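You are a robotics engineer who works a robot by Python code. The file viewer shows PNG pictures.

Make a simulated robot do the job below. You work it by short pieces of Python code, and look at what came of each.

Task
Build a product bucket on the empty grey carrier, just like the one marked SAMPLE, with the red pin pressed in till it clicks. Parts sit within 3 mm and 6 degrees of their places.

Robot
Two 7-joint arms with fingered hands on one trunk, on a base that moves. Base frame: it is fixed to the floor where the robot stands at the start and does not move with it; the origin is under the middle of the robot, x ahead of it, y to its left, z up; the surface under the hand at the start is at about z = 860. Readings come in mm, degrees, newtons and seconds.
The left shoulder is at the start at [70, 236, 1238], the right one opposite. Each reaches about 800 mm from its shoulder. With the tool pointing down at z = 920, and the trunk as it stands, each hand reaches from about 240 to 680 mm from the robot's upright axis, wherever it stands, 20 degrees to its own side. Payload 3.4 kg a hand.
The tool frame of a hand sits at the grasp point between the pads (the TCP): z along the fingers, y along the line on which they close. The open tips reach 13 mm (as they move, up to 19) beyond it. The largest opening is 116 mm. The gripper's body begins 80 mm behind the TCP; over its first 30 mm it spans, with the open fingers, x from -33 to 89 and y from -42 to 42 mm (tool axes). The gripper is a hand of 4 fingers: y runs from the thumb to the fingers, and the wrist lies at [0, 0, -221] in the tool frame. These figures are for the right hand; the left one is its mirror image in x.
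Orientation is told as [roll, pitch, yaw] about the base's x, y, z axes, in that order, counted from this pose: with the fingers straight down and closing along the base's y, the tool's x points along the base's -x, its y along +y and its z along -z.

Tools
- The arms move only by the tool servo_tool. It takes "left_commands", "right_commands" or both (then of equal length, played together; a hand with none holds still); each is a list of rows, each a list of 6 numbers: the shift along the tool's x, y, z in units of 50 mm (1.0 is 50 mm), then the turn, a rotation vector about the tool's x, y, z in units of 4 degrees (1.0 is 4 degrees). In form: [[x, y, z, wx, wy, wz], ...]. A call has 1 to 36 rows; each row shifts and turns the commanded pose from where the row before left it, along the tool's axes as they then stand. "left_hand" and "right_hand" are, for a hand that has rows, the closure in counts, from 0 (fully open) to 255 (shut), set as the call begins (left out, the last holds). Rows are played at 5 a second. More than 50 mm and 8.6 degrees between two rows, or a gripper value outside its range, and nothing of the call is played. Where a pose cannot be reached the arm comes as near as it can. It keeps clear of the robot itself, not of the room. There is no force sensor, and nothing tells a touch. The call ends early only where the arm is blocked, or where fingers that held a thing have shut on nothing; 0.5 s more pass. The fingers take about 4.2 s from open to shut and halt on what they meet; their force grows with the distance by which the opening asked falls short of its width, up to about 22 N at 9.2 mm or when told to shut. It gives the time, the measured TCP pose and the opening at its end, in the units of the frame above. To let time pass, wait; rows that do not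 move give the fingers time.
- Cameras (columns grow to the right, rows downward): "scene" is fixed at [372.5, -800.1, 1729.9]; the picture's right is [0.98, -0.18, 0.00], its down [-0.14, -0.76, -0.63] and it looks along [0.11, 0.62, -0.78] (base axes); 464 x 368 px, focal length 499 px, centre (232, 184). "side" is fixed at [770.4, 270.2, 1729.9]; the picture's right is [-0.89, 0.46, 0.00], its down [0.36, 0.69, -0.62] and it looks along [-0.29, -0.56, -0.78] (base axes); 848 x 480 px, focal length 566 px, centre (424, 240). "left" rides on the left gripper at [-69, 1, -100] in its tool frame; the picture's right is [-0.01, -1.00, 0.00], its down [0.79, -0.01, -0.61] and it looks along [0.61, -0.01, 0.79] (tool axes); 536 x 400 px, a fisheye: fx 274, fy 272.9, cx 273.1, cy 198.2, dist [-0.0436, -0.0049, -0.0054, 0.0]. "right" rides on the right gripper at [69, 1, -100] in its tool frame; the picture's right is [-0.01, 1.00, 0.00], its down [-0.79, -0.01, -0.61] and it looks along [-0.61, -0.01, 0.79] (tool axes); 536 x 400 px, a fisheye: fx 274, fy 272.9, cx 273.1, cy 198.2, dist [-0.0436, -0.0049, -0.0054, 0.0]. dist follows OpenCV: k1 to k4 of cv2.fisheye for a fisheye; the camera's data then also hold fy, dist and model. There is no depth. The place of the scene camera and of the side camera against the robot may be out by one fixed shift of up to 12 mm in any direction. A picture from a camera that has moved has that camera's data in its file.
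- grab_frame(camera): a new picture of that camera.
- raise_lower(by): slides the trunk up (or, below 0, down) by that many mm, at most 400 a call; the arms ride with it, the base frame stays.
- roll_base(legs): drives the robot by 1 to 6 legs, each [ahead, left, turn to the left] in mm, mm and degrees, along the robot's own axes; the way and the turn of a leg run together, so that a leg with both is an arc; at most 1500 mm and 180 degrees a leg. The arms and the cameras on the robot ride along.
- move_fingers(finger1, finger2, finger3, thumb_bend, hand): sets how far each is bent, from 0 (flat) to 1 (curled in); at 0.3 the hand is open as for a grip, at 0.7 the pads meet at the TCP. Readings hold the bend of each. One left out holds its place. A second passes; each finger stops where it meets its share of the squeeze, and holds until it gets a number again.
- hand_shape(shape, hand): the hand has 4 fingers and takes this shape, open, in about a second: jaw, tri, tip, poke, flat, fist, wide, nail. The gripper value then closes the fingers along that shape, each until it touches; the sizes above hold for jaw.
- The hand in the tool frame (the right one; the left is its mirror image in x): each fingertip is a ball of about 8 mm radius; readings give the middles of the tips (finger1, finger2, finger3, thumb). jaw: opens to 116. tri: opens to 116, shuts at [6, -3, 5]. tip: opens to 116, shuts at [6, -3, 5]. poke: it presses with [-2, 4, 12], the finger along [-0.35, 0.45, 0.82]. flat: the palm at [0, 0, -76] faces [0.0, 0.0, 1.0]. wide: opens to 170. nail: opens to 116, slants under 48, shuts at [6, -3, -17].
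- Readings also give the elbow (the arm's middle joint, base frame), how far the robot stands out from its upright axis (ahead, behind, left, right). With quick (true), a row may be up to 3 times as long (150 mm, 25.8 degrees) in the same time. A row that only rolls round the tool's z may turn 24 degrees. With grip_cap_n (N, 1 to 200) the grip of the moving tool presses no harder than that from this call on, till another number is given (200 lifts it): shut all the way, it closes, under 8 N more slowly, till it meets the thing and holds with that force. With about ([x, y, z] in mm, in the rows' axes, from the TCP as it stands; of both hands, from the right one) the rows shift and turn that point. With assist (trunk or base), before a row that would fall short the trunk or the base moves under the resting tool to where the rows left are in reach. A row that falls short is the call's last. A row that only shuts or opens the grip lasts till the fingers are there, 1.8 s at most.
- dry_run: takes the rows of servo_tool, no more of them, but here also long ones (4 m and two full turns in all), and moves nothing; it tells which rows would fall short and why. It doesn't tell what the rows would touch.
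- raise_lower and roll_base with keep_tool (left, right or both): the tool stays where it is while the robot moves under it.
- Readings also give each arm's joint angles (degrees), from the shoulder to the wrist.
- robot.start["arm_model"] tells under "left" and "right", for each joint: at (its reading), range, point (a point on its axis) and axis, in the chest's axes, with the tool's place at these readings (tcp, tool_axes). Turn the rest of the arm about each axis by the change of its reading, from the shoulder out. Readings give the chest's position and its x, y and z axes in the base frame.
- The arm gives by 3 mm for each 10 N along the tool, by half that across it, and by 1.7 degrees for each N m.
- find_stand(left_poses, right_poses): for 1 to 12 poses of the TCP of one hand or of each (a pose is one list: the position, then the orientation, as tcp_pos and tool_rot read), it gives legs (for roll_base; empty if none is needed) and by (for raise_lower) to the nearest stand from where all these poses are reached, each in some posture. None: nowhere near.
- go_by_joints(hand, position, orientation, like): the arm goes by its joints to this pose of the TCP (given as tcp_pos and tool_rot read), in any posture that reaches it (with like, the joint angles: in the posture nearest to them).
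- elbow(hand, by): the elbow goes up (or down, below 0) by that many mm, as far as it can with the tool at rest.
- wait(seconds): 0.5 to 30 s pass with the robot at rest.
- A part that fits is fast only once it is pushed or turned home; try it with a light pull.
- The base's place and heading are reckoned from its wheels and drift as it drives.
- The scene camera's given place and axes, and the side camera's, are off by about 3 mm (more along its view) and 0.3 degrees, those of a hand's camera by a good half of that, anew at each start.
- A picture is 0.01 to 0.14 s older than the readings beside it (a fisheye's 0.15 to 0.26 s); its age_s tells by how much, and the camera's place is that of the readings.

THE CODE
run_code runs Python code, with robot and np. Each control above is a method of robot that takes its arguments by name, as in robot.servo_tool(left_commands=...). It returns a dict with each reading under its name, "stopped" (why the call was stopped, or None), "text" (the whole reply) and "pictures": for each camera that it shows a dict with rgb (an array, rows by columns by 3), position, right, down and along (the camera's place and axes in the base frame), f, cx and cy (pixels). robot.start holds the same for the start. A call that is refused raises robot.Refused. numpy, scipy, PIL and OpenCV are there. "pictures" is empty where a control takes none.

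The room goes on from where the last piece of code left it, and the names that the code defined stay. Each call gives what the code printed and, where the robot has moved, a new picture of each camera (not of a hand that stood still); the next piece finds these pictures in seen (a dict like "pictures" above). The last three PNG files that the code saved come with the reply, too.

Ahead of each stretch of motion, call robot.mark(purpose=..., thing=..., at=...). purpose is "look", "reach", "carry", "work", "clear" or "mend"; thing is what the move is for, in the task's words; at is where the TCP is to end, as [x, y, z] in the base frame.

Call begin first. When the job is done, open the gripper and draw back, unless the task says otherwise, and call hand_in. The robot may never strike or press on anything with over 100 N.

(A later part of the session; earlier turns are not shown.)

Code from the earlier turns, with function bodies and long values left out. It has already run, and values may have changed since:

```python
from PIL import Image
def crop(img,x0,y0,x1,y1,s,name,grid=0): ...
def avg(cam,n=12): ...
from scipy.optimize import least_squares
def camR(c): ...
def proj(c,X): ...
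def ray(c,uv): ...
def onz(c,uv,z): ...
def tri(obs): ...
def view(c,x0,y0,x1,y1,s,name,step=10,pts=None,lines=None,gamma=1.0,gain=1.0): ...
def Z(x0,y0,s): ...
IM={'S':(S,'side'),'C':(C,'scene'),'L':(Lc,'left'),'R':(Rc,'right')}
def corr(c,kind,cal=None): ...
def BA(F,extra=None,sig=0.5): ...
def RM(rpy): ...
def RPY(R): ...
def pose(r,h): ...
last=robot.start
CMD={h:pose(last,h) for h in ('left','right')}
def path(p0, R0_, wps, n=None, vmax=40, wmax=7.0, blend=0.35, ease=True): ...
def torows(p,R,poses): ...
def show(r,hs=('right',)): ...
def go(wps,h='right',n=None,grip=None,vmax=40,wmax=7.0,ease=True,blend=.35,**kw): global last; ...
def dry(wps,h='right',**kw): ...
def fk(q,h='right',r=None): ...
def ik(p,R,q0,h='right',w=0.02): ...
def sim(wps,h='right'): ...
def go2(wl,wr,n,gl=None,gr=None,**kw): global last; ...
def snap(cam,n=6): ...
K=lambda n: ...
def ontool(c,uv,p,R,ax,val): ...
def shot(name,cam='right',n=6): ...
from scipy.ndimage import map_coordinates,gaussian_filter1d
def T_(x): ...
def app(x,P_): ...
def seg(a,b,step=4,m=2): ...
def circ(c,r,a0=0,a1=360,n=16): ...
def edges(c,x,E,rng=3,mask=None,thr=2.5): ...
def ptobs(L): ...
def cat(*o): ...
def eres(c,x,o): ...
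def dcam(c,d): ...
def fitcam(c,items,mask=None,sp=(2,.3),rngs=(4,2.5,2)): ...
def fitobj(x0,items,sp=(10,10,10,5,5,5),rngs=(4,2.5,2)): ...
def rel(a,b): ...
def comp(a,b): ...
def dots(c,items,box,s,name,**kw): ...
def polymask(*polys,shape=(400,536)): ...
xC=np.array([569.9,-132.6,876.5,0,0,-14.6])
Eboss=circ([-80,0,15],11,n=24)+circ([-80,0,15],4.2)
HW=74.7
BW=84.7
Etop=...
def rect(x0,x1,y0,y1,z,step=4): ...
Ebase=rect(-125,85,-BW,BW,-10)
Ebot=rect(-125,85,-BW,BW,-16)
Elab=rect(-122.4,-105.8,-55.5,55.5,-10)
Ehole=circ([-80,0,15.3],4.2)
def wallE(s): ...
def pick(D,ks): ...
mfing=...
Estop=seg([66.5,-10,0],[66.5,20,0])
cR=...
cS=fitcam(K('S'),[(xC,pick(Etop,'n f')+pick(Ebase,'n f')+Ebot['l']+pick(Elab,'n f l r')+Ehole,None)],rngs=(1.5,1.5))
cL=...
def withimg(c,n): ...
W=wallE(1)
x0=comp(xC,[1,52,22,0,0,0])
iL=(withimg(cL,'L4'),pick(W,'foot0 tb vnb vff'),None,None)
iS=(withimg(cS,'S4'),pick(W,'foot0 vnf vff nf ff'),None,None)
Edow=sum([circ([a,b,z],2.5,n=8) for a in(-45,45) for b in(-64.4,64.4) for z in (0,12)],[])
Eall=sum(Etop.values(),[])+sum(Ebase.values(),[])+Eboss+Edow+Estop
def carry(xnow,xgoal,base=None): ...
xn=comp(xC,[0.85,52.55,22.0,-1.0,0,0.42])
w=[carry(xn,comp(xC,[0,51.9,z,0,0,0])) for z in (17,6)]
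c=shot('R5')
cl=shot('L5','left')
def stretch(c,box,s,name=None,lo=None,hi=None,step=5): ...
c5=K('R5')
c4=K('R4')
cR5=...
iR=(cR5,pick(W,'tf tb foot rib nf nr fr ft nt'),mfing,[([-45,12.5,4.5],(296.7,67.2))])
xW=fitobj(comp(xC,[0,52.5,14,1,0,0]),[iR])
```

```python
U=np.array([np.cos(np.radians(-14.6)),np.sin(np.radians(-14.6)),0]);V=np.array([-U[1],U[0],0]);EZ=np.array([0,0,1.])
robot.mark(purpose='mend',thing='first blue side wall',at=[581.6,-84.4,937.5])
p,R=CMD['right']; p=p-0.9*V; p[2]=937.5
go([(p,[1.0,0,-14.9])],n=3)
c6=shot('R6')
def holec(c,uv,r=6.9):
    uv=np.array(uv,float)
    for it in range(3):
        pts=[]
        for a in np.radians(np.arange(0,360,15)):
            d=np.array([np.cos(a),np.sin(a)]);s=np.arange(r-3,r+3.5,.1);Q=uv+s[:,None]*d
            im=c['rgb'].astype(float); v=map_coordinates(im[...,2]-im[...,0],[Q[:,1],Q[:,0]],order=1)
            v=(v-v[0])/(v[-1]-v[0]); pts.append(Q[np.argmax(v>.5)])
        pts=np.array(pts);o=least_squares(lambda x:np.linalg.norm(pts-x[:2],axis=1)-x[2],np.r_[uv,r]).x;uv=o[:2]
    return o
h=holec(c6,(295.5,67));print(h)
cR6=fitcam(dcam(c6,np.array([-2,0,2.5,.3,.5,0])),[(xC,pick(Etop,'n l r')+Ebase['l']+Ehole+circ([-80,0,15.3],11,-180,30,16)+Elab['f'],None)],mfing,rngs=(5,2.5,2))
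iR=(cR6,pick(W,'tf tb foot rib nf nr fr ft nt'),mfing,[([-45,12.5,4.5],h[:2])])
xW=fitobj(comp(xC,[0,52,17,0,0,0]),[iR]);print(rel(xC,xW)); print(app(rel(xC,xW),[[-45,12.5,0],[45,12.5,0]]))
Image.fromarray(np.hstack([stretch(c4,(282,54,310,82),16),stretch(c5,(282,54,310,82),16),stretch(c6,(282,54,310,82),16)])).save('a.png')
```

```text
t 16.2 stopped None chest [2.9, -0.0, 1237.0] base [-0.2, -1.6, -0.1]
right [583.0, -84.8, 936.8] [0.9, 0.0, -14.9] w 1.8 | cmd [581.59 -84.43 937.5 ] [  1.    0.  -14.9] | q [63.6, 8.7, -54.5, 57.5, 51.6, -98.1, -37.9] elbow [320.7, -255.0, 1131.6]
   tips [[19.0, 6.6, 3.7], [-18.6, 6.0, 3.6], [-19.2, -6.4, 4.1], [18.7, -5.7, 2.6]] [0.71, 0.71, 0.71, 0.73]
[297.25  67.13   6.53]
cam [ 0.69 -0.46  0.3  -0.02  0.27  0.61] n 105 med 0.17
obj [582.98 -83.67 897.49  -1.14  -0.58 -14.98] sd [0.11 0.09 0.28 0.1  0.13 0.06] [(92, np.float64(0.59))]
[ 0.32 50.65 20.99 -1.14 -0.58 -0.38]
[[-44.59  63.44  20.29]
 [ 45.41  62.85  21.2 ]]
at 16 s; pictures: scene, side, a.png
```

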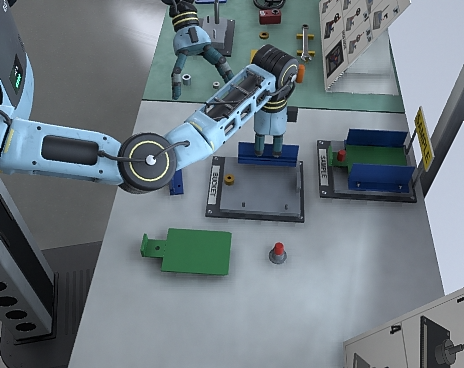

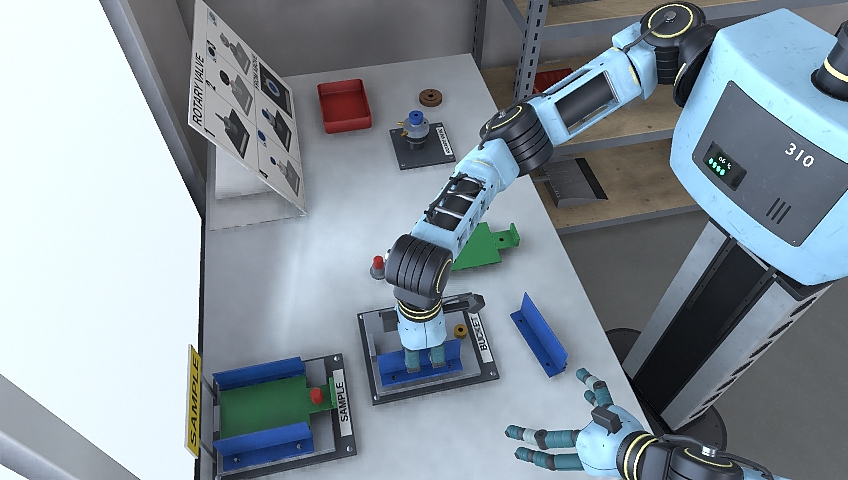

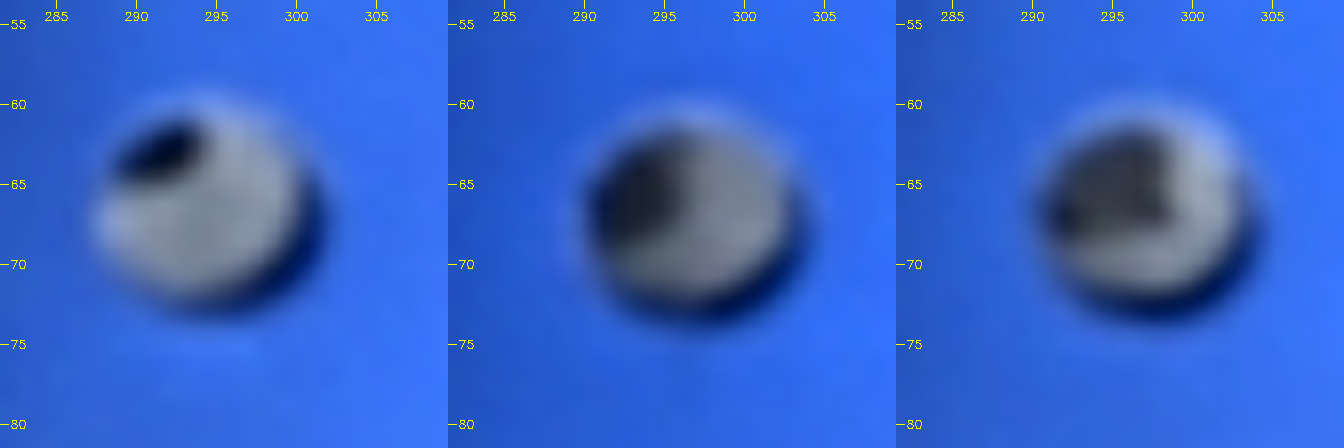

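```python
xW=fitobj(comp(xC,[0,52,17,2.3,0,-.3]),[iR],rngs=(3,2.5,2));print(rel(xC,xW)); print(app(rel(xC,xW),[[-45,12.5,0],[45,12.5,0]]))
def linefit(c,xm,E,xref,z,mask=None,rng=2.5):
    o=edges(c,xm,E,rng,mask); t,R=T_(xref)
    Q=np.array([ontool(c,m,t,R,2,z) for m in o[1]]); f=least_squares(lambda a:Q[:,1]-a[0]-a[1]*Q[:,0],[Q[:,1].mean(),0],loss='soft_l1',f_scale=.1)
    return 'v0 %.2f  angle %.2f  n %d sd %.2f'%(f.x[0],np.degrees(f.x[1]),len(Q),f.fun.std())
for nm,cc in (('R4',cR),('R5',cR5),('R6',cR6)):
    print(nm,rel(xC,np.r_[cc['position'],0,0,0])[:3])
    print(' top l',linefit(cc,xC,seg([-95,HW,0],[-68,HW,0],1),xC,0,mfing)); print(' top r',linefit(cc,xC,Etop['r'],xC,0,mfing)); print(' base l',linefit(cc,xC,seg([-95,BW,-10],[85,BW,-10],1),xC,-10,mfing))
for k,z in (('foot',21),('rib',39.5),('tf',76),('tb',76)): print(k,linefit(cR6,xW,W[k],xC,z,mfing))
dots(cR6,[(xC,Eall),(xW,sum(W.values(),[]))],(230,0,340,240),5,'b.png',gamma=.7)
```

```text
obj [583.34 -82.86 893.76   2.5   -0.46 -14.98] sd [0.1  0.08 0.34 0.11 0.15 0.06] [(104, np.float64(0.55))]
[ 0.47 51.52 17.26  2.5  -0.46 -0.38]
[[-44.45  64.31  17.44]
 [ 45.55  63.71  18.17]]
R4 [-66.01  53.03 163.41]
 top l v0 74.22  angle -0.67  n 14 sd 0.05
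 top r v0 -74.78  angle 0.05  n 35 sd 0.26
 base l v0 84.71  angle 0.04  n 103 sd 0.11
R5 [-68.13  49.16 155.95]
 top l v0 75.22  angle 0.01  n 14 sd 0.06
 top r v0 -74.66  angle 0.12  n 36 sd 0.55
 base l v0 84.59  angle -0.07  n 101 sd 0.11
R6 [-66.52  47.96 157.35]
 top l v0 74.85  angle -0.22  n 14 sd 0.05
 top r v0 -74.69  angle 0.06  n 35 sd 0.34
 base l v0 84.61  angle -0.04  n 102 sd 0.10
foot v0 73.18  angle -0.28  n 14 sd 0.14
rib v0 42.06  angle -0.09  n 16 sd 0.17
tf v0 50.69  angle -0.38  n 32 sd 0.31
tb v0 46.99  angle -0.20  n 20 sd 0.11
at 16 s; pictures: b.png
```

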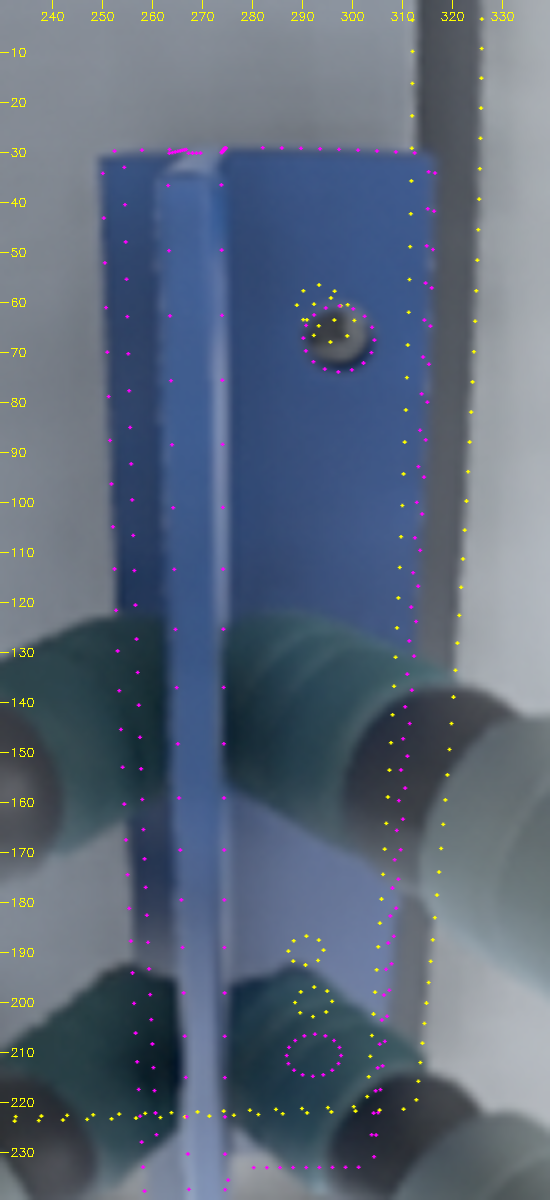

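```python
robot.mark(purpose='carry',thing='first blue side wall',at=[582,-82.5,920])
B0=CMD['right']; xn=comp(xC,[0.3,52.0,16.0,2.7,0,-0.25])
go([carry(xn,comp(xC,[0,51.9,9.5,2.7,0,-.05]))],n=3)
c7=shot('R7'); cl=shot('L7','left')
Image.fromarray(np.hstack([stretch(c6,(282,54,310,82),16),stretch(c7,(282,54,310,82),16)])).save('a.png')
view(cl,240,70,420,210,7,'b.png')
```

```text
t 17.2 stopped None chest [3.0, 0.1, 1237.0] base [-0.2, -1.6, -0.1]
right [581.8, -84.6, 930.9] [0.9, 0.1, -14.8] w 1.8 | cmd [581.28 -84.46 931.  ] [  1.    0.  -14.7] | q [63.1, 8.5, -54.7, 56.9, 51.3, -97.3, -38.1] elbow [318.3, -255.5, 1127.1]
   tips [[19.0, 6.6, 3.7], [-18.6, 6.0, 3.6], [-19.2, -6.4, 4.1], [18.7, -5.7, 2.6]] [0.71, 0.71, 0.71, 0.73]
at 17 s; pictures: scene, right, side, a.png, b.png
```

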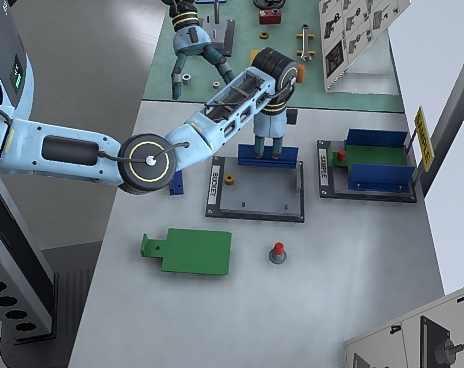

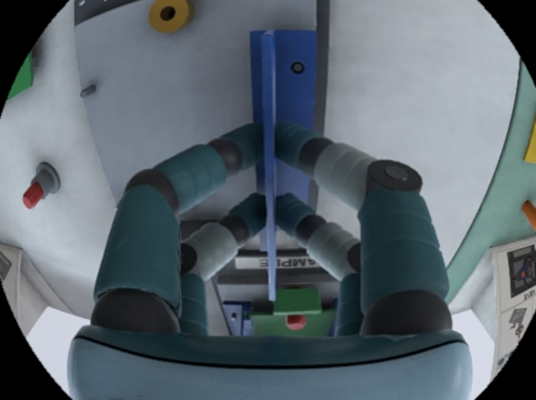

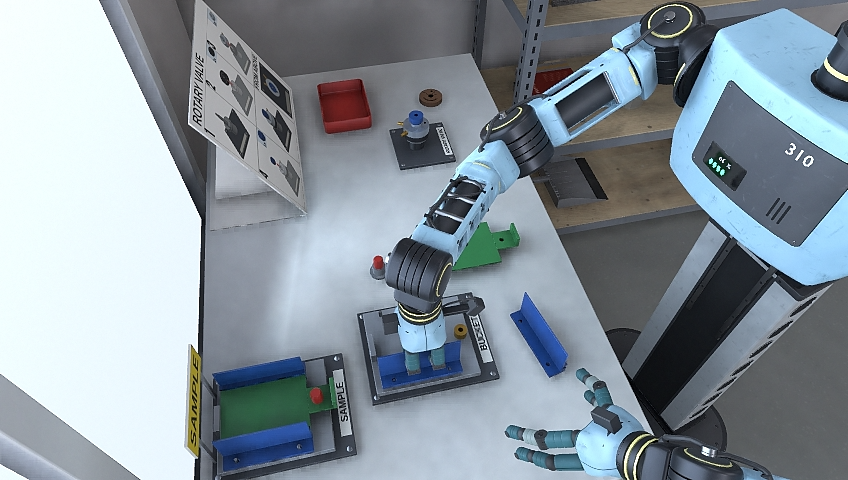

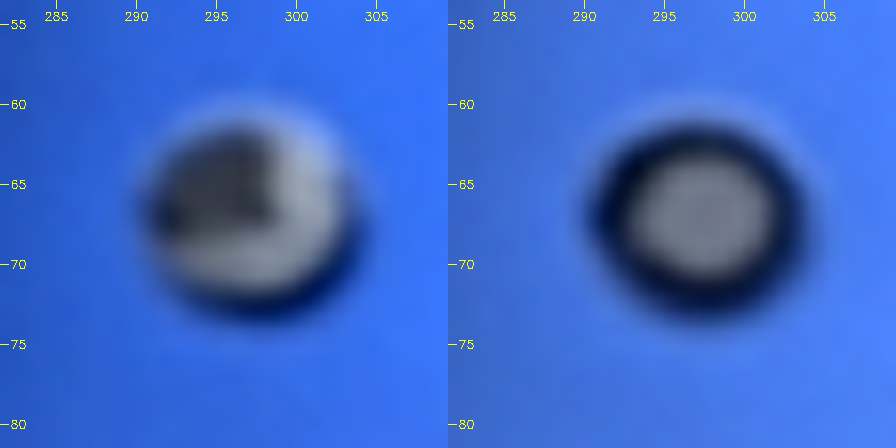

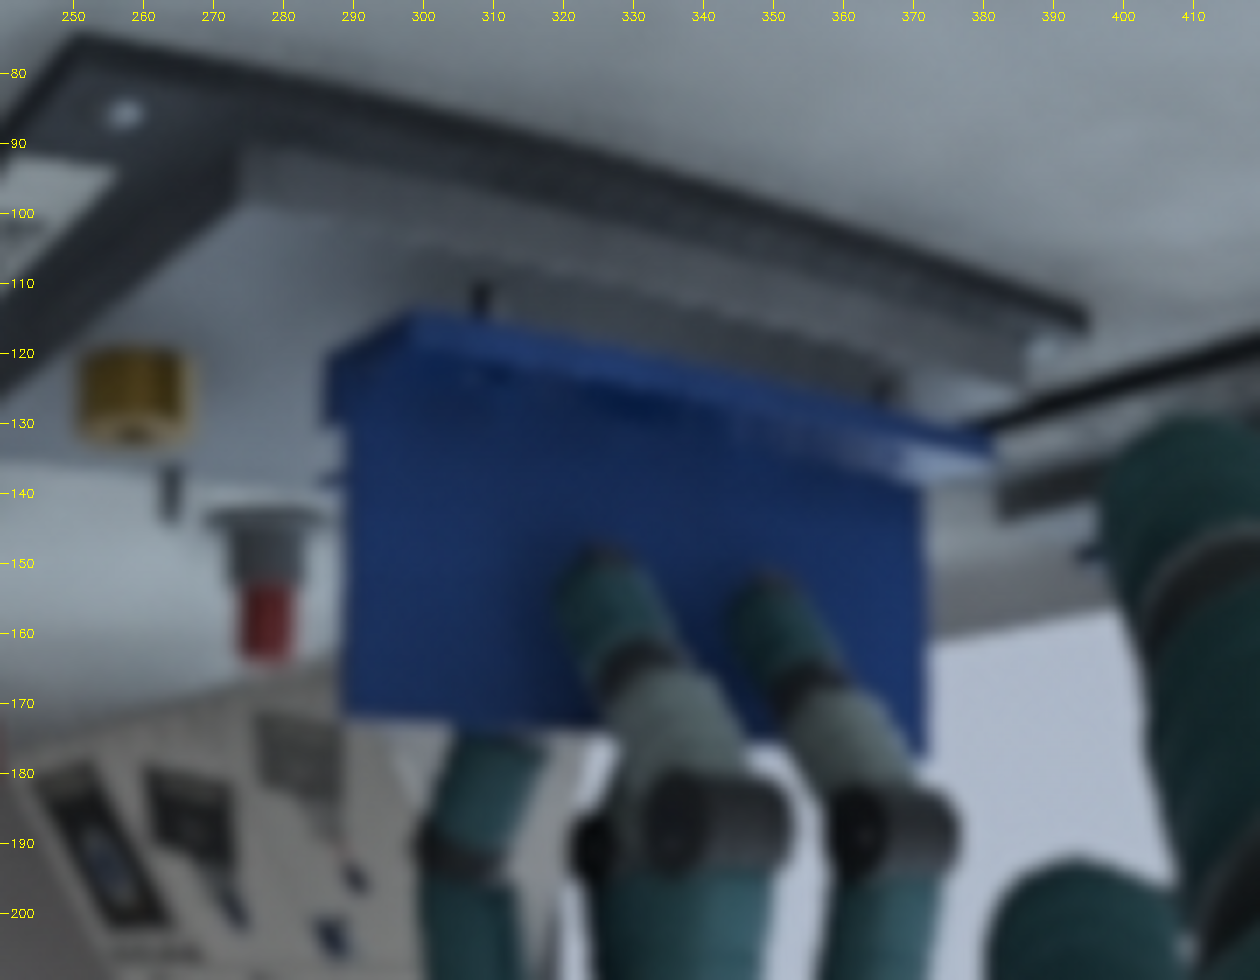

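```python
g=carry(xn,comp(xC,[0,51.9,-3.5,0,0,-.05]),B0)
robot.mark(purpose='work',thing='first blue side wall',at=g[0].round(1).tolist())
go([g],n=4)
c8=shot('R8'); cl=shot('L8','left'); cs=shot('S8','side',2)
view(c8,230,10,340,130,8,'a.png',gamma=.7)
view(cl,240,70,420,210,7,'b.png')
view(cs,360,320,490,410,9,'c.png')
```

```text
t 18.4 stopped None chest [1.1, 1.1, 1238.8] base [-0.2, -1.6, -0.1]
right [581.3, -82.7, 923.3] [-1.8, -0.1, -14.8] w 1.9 | cmd [581.82 -82.4  918.07] [ -1.7  -0.  -14.7] | q [64.1, 5.8, -56.3, 52.2, 49.8, -96.8, -38.8] elbow [325.1, -238.9, 1135.6]
   tips [[19.5, 6.2, 2.4], [-18.7, 6.0, 2.9], [-19.2, -6.4, 4.1], [18.7, -5.7, 2.6]] [0.71, 0.71, 0.71, 0.73]
at 18 s; pictures: scene, right, side, a.png, b.png, c.png
```

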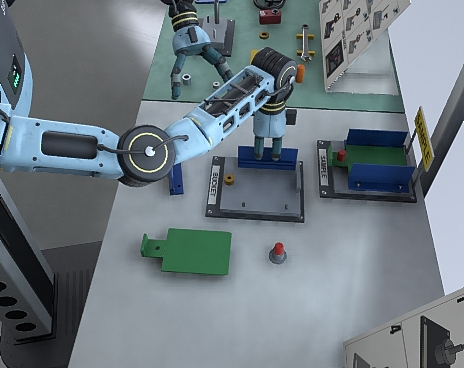

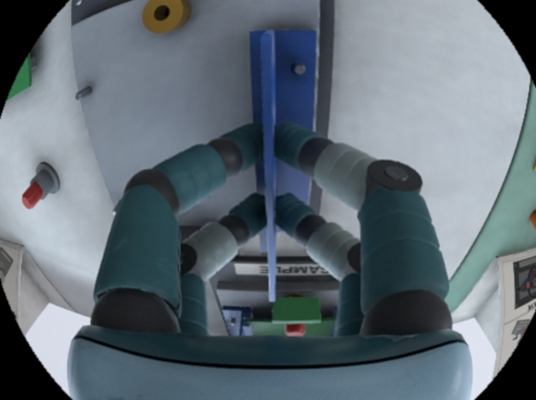

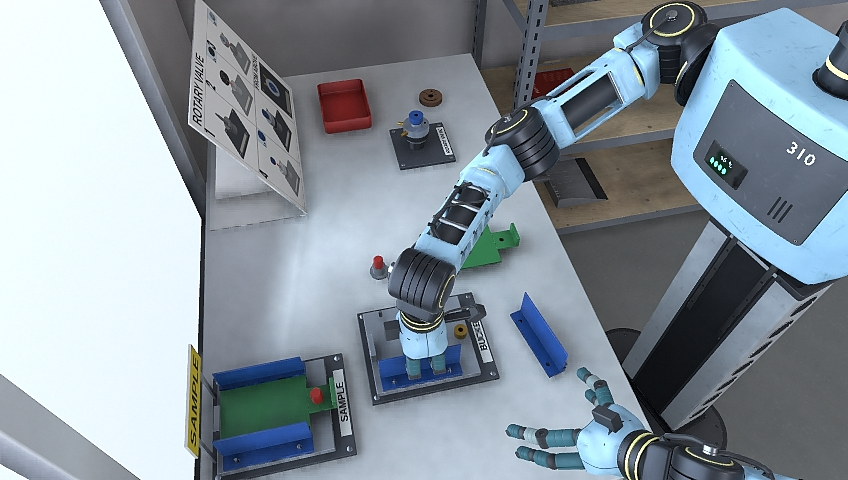

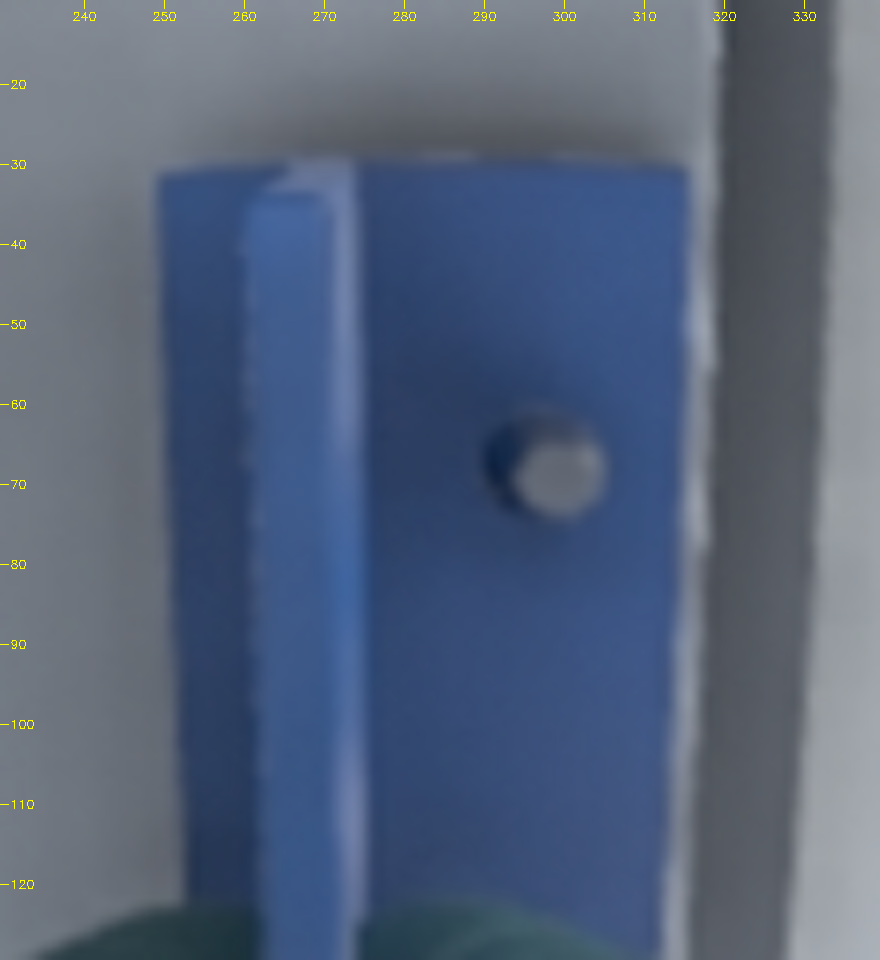

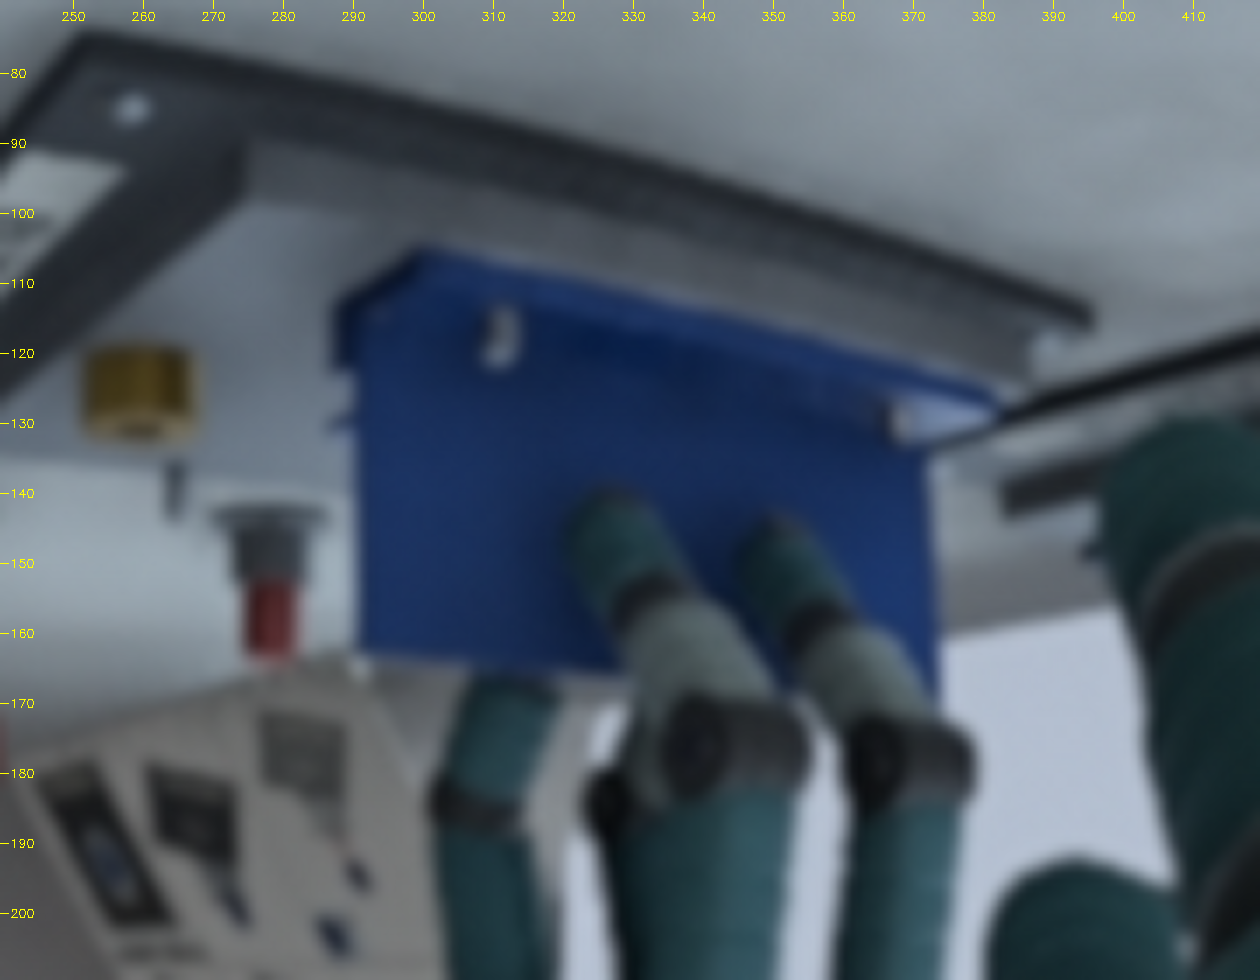

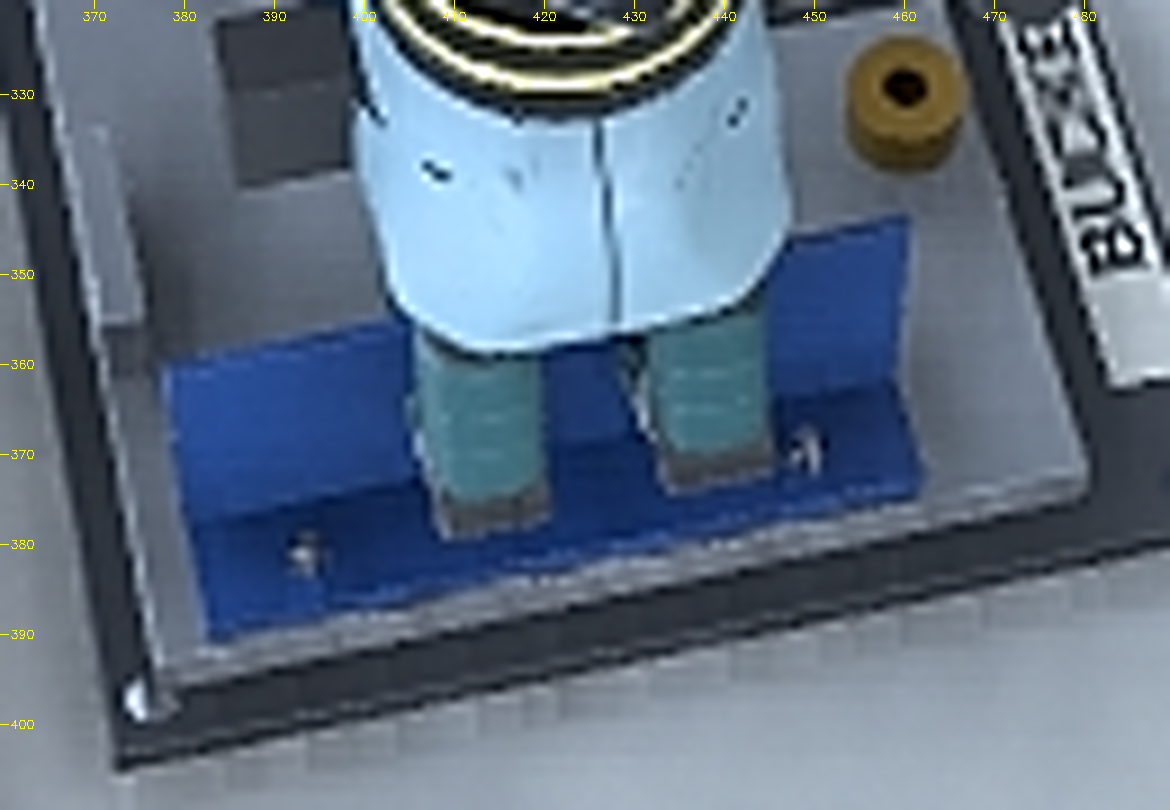

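```python
p,R=CMD['right']
robot.mark(purpose='clear',thing='first blue side wall',at=[582,-82.4,965])
go([(np.r_[p[:2],922],R)],n=3,grip=185,ease=False)
robot.mark(purpose='reach',thing='second blue side wall',at=[372,-46.5,905])
wp=[([582,-82.4,968],[0,0,-14.7]),([385,-48,966],[0,0,82]),([372,-46.5,948],[0,0,86.9])]
r=dry(wp)
if 'every row' in r['text']:
    go(wp,vmax=30,wmax=8,blend=.45)
    c=shot('R9'); view(c,190,10,360,260,4,'a.png')
```

```text
t 19.5 stopped None chest [2.9, 0.1, 1236.6] base [-0.2, -1.6, -0.1]
right [581.9, -82.4, 921.0] [-1.8, 0.0, -14.8] w 33.0 | cmd [581.82 -82.4  922.  ] [ -1.7  -0.  -14.7] | q [64.0, 5.9, -56.3, 52.6, 49.8, -97.1, -38.6] elbow [326.1, -239.9, 1130.3]
   tips [[18.6, 24.5, 4.8], [-18.2, 23.5, 4.9], [-19.0, -23.9, 4.8], [18.9, -24.3, 4.9]] [0.59, 0.59, 0.59, 0.58]
every row is in reach
right fingertips at the last pose, as now bent (base frame): [[347.0, -64.0, 943.0], [349.0, -26.0, 943.0], [397.0, -29.0, 943.0], [395.0, -67.0, 944.0]]
t 23.5 stopped None chest [2.6, -0.1, 1236.5] base [-0.2, -1.6, -0.1]
right [371.0, -46.9, 947.1] [0.1, -0.1, 86.7] w 32.8 | cmd [372.  -46.5 948. ] [ 0.   0.  86.9] | q [64.6, 28.7, -77.8, 115.0, 69.6, -98.6, -94.5] elbow [301.1, -341.9, 1134.5]
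   tips [[18.6, 24.5, 4.8], [-18.2, 23.5, 4.9], [-19.3, -24.4, 3.4], [18.9, -24.3, 4.9]] [0.59, 0.59, 0.59, 0.58]
at 23 s; pictures: scene, right, side, a.png
```

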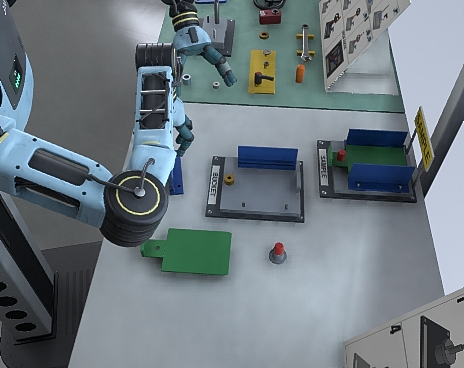

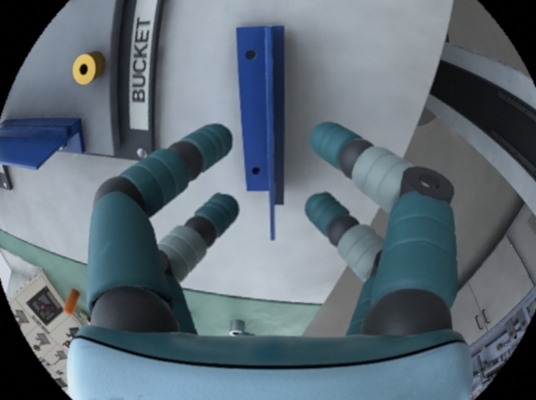

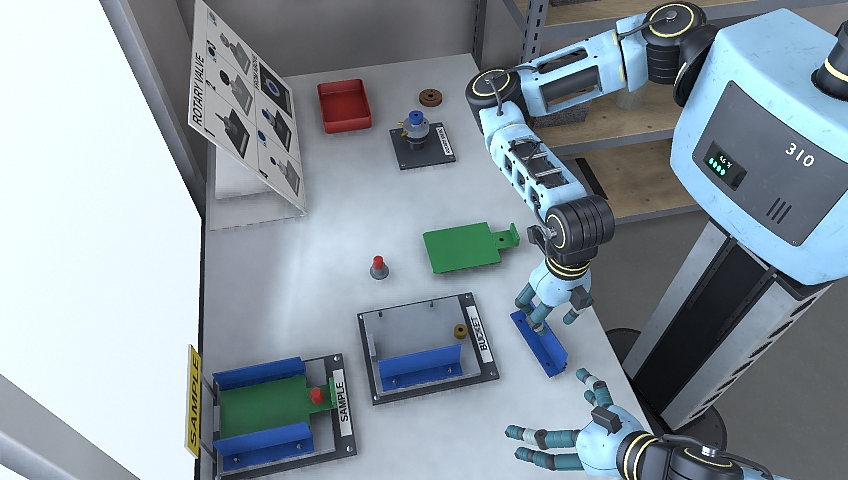

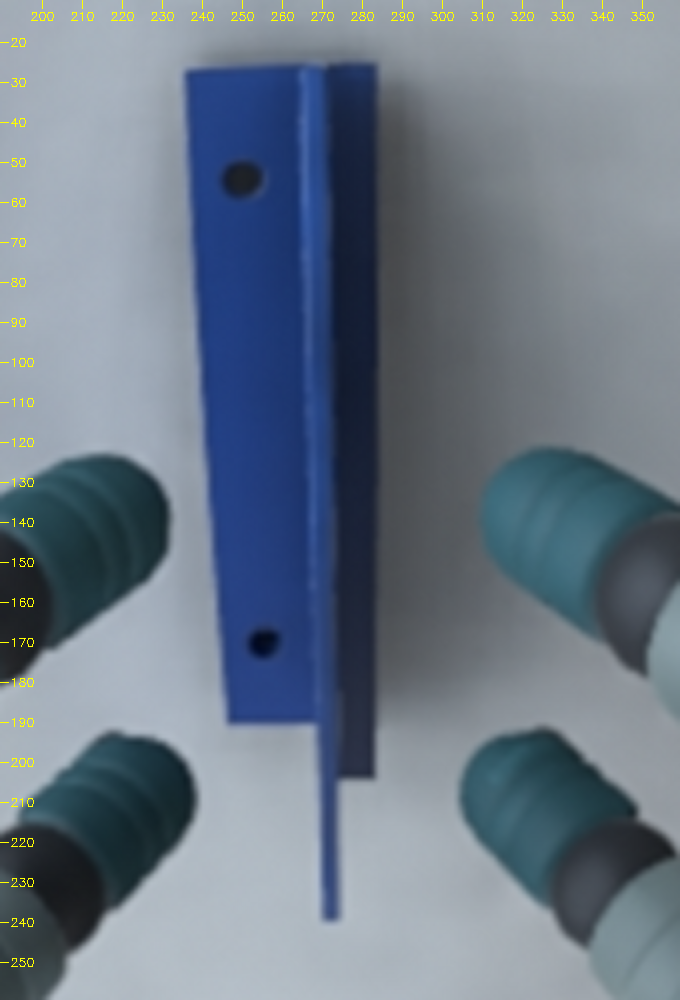

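```python
pA=[373.1,-48.5,905]
go([(pA,[0,0,87.0])],n=4,grip=205)
go([(pA,[0,0,87.0])],n=1,grip=255)
c10=shot('R10')
wp=[([374,-51,958],[0,0,87]),([445,-168,962],[0,0,25]),([552,-182.3,958],[0,0,-14.6]),([555.8,-182.8,939.5],[0,0,-14.7])]
ps=path(*CMD['right'],wp,None,30,7,.45)
w1=app(comp(xC,[0,52,0,0,0,0]),np.linspace([-65,0,0],[65,0,0],20))[:,:2]
dm=min(np.linalg.norm((p+R[:,0]*s)[:2]-w1,axis=1).min() for p,R in ps for s in np.linspace(-65,65,9)); print('clear',dm,len(ps))
if dm>50 and not last['stopped']:
    robot.mark(purpose='carry',thing='second blue side wall',at=[556,-183,921])
    go(wp,vmax=30,wmax=7,blend=.45)
    c11=shot('R11'); cl=shot('L11','left')
    view(c11,190,0,500,310,4,'a.png',step=20)
    Image.fromarray(np.hstack([stretch(c10,(230,52,260,82),16),stretch(c11,(230,52,260,82),16)])).save('b.png')
```

```text
t 25.4 stopped None chest [2.5, -0.2, 1236.5] base [-0.2, -1.6, -0.1]
right [373.8, -48.1, 904.4] [0.0, 0.1, 86.9] w 22.4 | cmd [373.1 -48.5 905. ] [ 0.  0. 87.] | q [61.1, 29.0, -81.4, 111.9, 64.5, -93.7, -96.7] elbow [294.0, -342.5, 1120.1]
   tips [[18.9, 19.1, 5.7], [-19.7, 19.5, 4.0], [-19.1, -18.9, 4.3], [19.2, -19.9, 5.3]] [0.62, 0.63, 0.63, 0.62]
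t 26.8 stopped None chest [2.6, -0.2, 1236.5] base [-0.2, -1.6, -0.1]
right [374.0, -47.9, 904.5] [0.0, 0.0, 86.9] w 0.0 | cmd [373.1 -48.5 905. ] [ 0.  0. 87.] | q [61.1, 29.0, -81.4, 111.9, 64.4, -93.7, -96.7] elbow [294.0, -342.5, 1120.1]
   tips [[19.3, 10.0, 5.5], [-18.8, 9.3, 4.3], [-18.8, -7.1, 3.6], [19.1, -6.2, 5.0]] [0.69, 0.7, 0.7, 0.7]
clear 53.789030055295505 19
t 31.2 stopped None chest [3.7, 0.9, 1237.8] base [-0.2, -1.6, -0.1]
right [556.8, -182.6, 938.3] [0.0, -0.1, -14.7] w 0.0 | cmd [ 555.8 -182.8  939.5] [  0.    0.  -14.7] | q [65.2, 30.5, -65.0, 75.4, 66.2, -95.3, -36.2] elbow [299.9, -351.3, 1145.5]
   tips [[18.4, 8.5, 4.3], [-18.9, 7.6, 4.3], [-18.6, -5.7, 3.9], [18.5, -3.8, 4.5]] [0.7, 0.71, 0.71, 0.7]
at 31 s; pictures: scene, right, side, a.png, b.png
```

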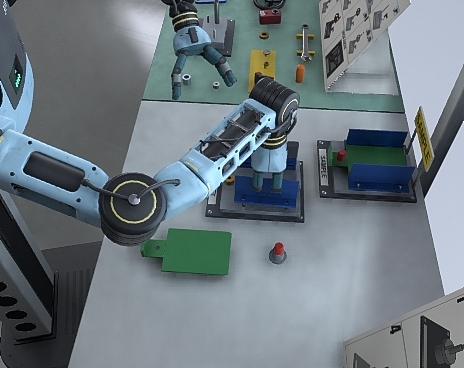

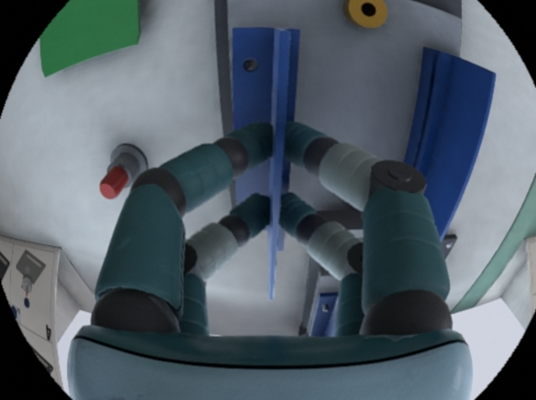

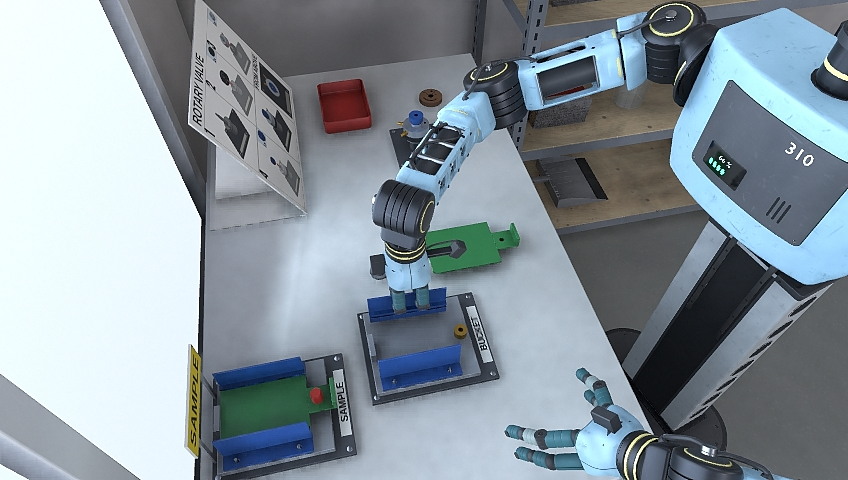

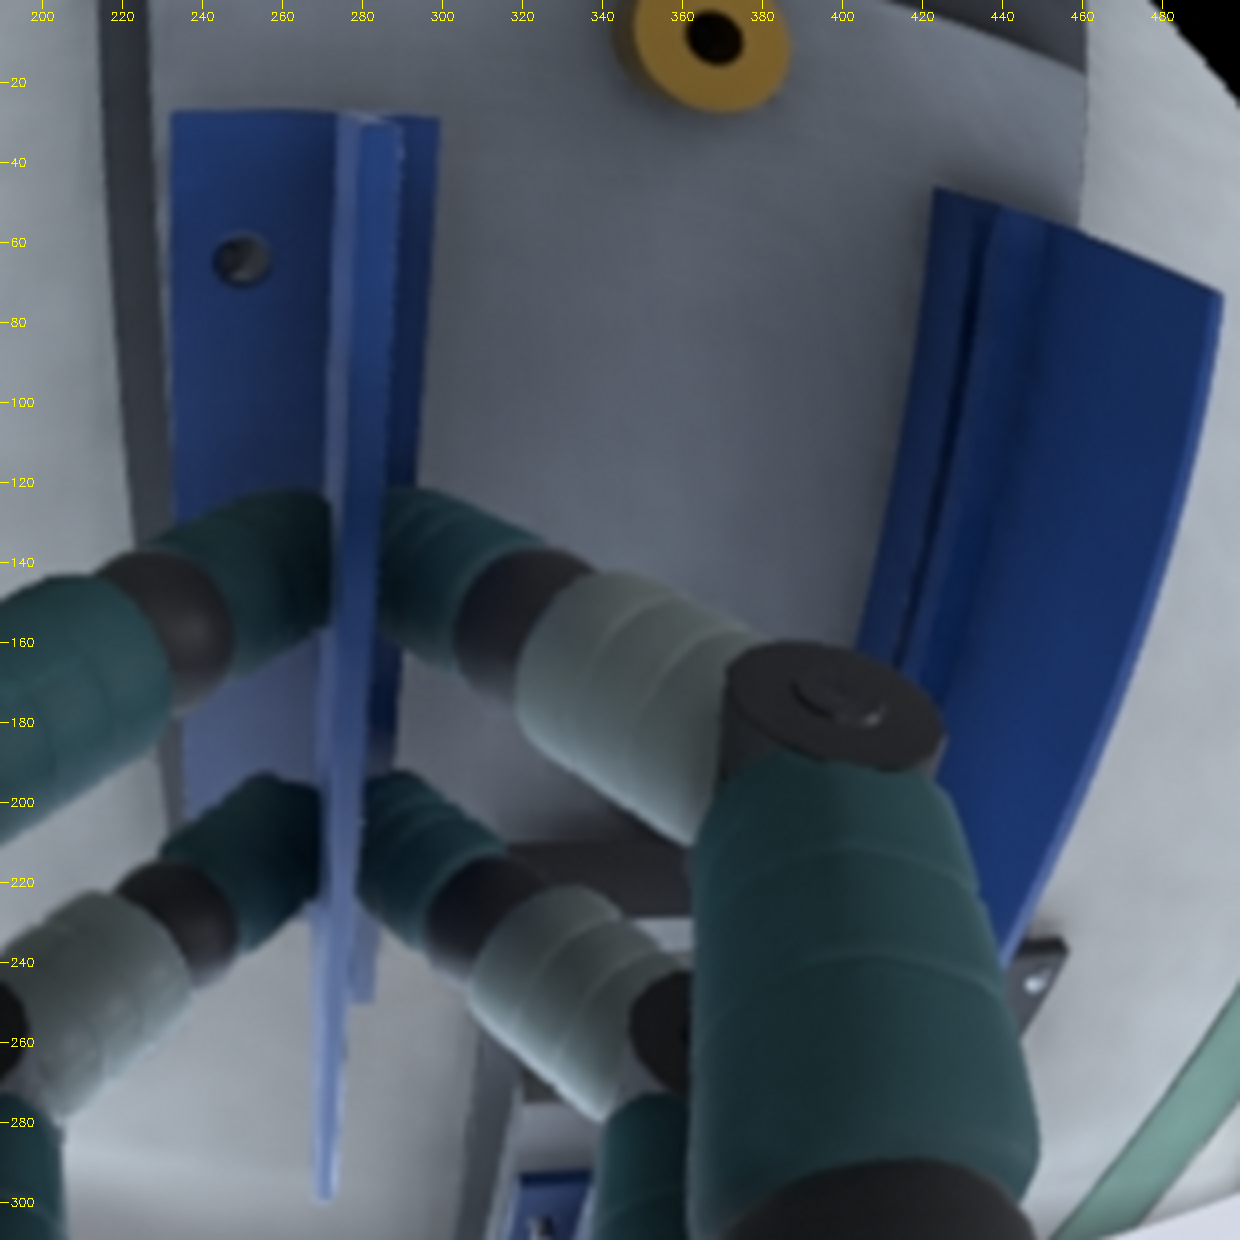

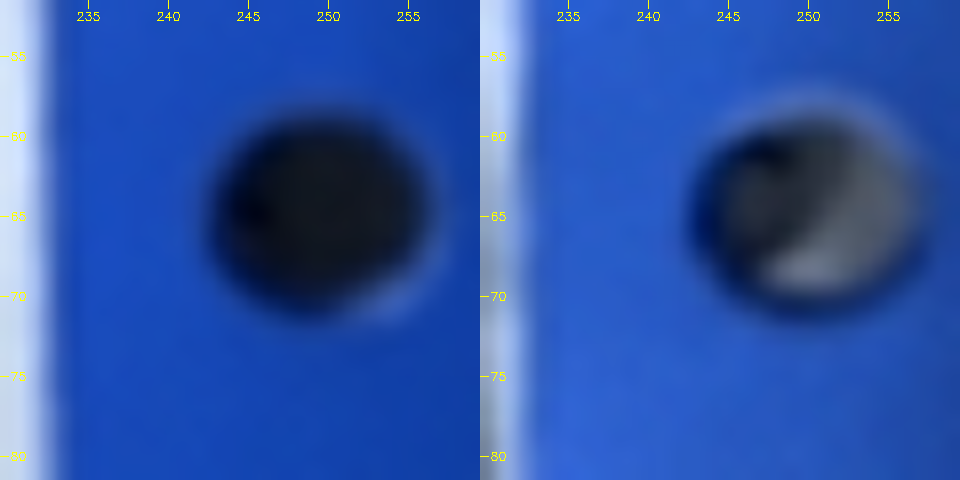

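```python
def wallE(s,t=1.65,fo=21.5,rb=8.5,zf=4.5,zr=23.5):
    return dict(tf=seg([-65,t*s,60],[65,t*s,60],3),tb=seg([-65,-t*s,60],[65,-t*s,60],3),
      foot=seg([-65,fo*s,zf],[65,fo*s,zf],1.5),foot0=seg([-65,fo*s,0],[65,fo*s,0]),rib=seg([-65,-rb*s,zr],[65,-rb*s,zr],1.5),rib0=seg([-65,-rb*s,0],[65,-rb*s,0]),
      nf=seg([-65,3*s,zf],[-65,fo*s,zf],2),nr=seg([-65,-2*s,zr],[-65,-rb*s,zr],2,1),
      ff=seg([65,3*s,zf],[65,fo*s,zf],2),fr=seg([65,-4*s,zr],[65,-rb*s,zr],1,1),ft=seg([65,-1,60],[65,1,60],.5),nt=seg([-65,-1,60],[-65,1,60],.5),
      hn=circ([-45,12.5*s,zf],3.3),hf=circ([45,12.5*s,zf],3.3),
      vnf=seg([-65,t*s,5],[-65,t*s,60]),vnb=seg([-65,-t*s,26],[-65,-t*s,60]),vff=seg([65,t*s,5],[65,t*s,60]),vfb=seg([65,-t*s,26],[65,-t*s,60]))
W=wallE(1);W2=wallE(-1)
cR7=fitcam(dcam(c7,np.array([-2,0,2.5,.3,.5,.3])),[(xC,pick(Etop,'n l r')+Ebase['l']+Ehole+circ([-80,0,15.3],11,-180,30,16)+Elab['f']+Estop,None)],mfing,rngs=(5,2.5,2))
h=holec(c7,(297,67))
x=fitobj(comp(xC,[0,52,10,2.7,0,0]),[(cR7,pick(W,'tb foot rib nf nr fr ft'),mfing,[([-45,12.5,4.5],h[:2])])],rngs=(3,2,2));print(rel(xC,x),app(rel(xC,x),[[-45,12.5,0],[45,12.5,0]]))
print('dowel',ontool(cR7,(297.4,66.9),*T_(xC),2,13),'cam',rel(xC,np.r_[cR7['position'],0,0,0])[:3])
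xW1=comp(xC,[0,51.9,0,0,0,0])
mf2=np.roll(mfing,3,1)|mfing
mw=mf2|polymask([(420,42),(500,70),(470,190),(440,245),(400,165)])
EC=pick(Etop,'n l')+seg([-95,-HW,0],[-45,-HW,0],2)+seg([-95,-BW,-10],[85,-BW,-10],2)+Ehole+circ([-80,0,15.3],11,-30,150,16)+seg([66.5,-20,0],[66.5,0,0],2)+seg([85,75,-10],[85,BW,-10],2)+seg([60,BW,-10],[85,BW,-10],2)
cR11=fitcam(dcam(c11,np.array([-2,0,2.5,.3,.5,.3])),[(xC,EC,[([-80,0,15.3],(367.8,8.7))])],mw,rngs=(5,2.5,2))
print('cam',rel(xC,np.r_[cR11['position'],0,0,0])[:3])
h=holec(c11,(250,64.5));print(h)
xW=fitobj(comp(xC,[0,-52,17,-2,0,-1.8]),[(cR11,pick(W2,'tb foot rib nf nr fr ft'),mf2,[([-45,-12.5,4.5],h[:2]),([65,0,60],(270.2,299.5))])],rngs=(4,2.5,2));print(rel(xC,xW),app(rel(xC,xW),[[-45,-12.5,0],[45,-12.5,0]]))
x=fitobj(xW1,[(cR11,pick(W,'tf rib0 vnb nr'),mf2,None)],sp=(2,2,.3,.3,.3,1),rngs=(3,2,2));print('wall1',rel(xC,x))
print(' base r',linefit(cR11,xC,seg([-95,-BW,-10],[85,-BW,-10],1),xC,-10,mf2))
for k,z in (('foot',21.5),('rib',40.5),('tb',77)): print(k,linefit(cR11,xW,W2[k],xC,z,mf2))
dots(cR11,[(xC,Eall),(xW,sum(W2.values(),[])),(xW1,pick(W,'tf tb rib rib0 vnb nr'))],(190,0,500,310),4,'a.png',gamma=.7)
dots(cR11,[(xC,Eall),(xW,sum(W2.values(),[]))],(210,20,305,100),13,'b.png',gamma=.7)
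```

```text
cam [-0.58  0.92 -2.46 -0.23  0.1   0.39] n 122 med 0.25
obj [582.6  -83.58 888.28   2.83   0.36 -14.89] sd [0.09 0.05 0.23 0.07 0.26 0.04] [(136, np.float64(0.15))]
[-0.07 50.63 11.78  2.83  0.36 -0.29] [[-45.    63.35  12.69]
 [ 45.    62.89  12.11]]
dowel [-44.51  63.63  13.  ] cam [-67.37  47.28 152.25]
cam [ 5.5   0.08 -0.17 -0.24 -1.3  -0.93] n 125 med 0.15
cam [-67.34 -46.14 160.19]
[250.13  64.8    6.6 ]
obj [ 556.63 -182.01  892.36   -0.59   -5.29  -15.38] sd [0.1  0.08 0.28 0.09 0.43 0.06] [(136, np.float64(0.54))]
[ -0.38 -51.16  15.86  -0.59  -5.29  -0.78] [[-45.37 -63.05  11.84]
 [ 44.24 -64.27  20.14]]
obj [583.22 -82.3  876.68  -1.9   -0.   -14.21] sd [0.19 0.23 0.38 0.24 0.23 0.24] [(68, np.float64(0.11))]
wall1 [ 0.21 52.04  0.18 -1.9  -0.    0.39]
 base r v0 -84.63  angle -0.03  n 109 sd 0.10
foot v0 -72.44  angle -1.70  n 43 sd 0.37
rib v0 -42.56  angle -0.54  n 37 sd 0.41
tb v0 -48.99  angle -1.00  n 35 sd 0.49
at 31 s; pictures: a.png, b.png
```

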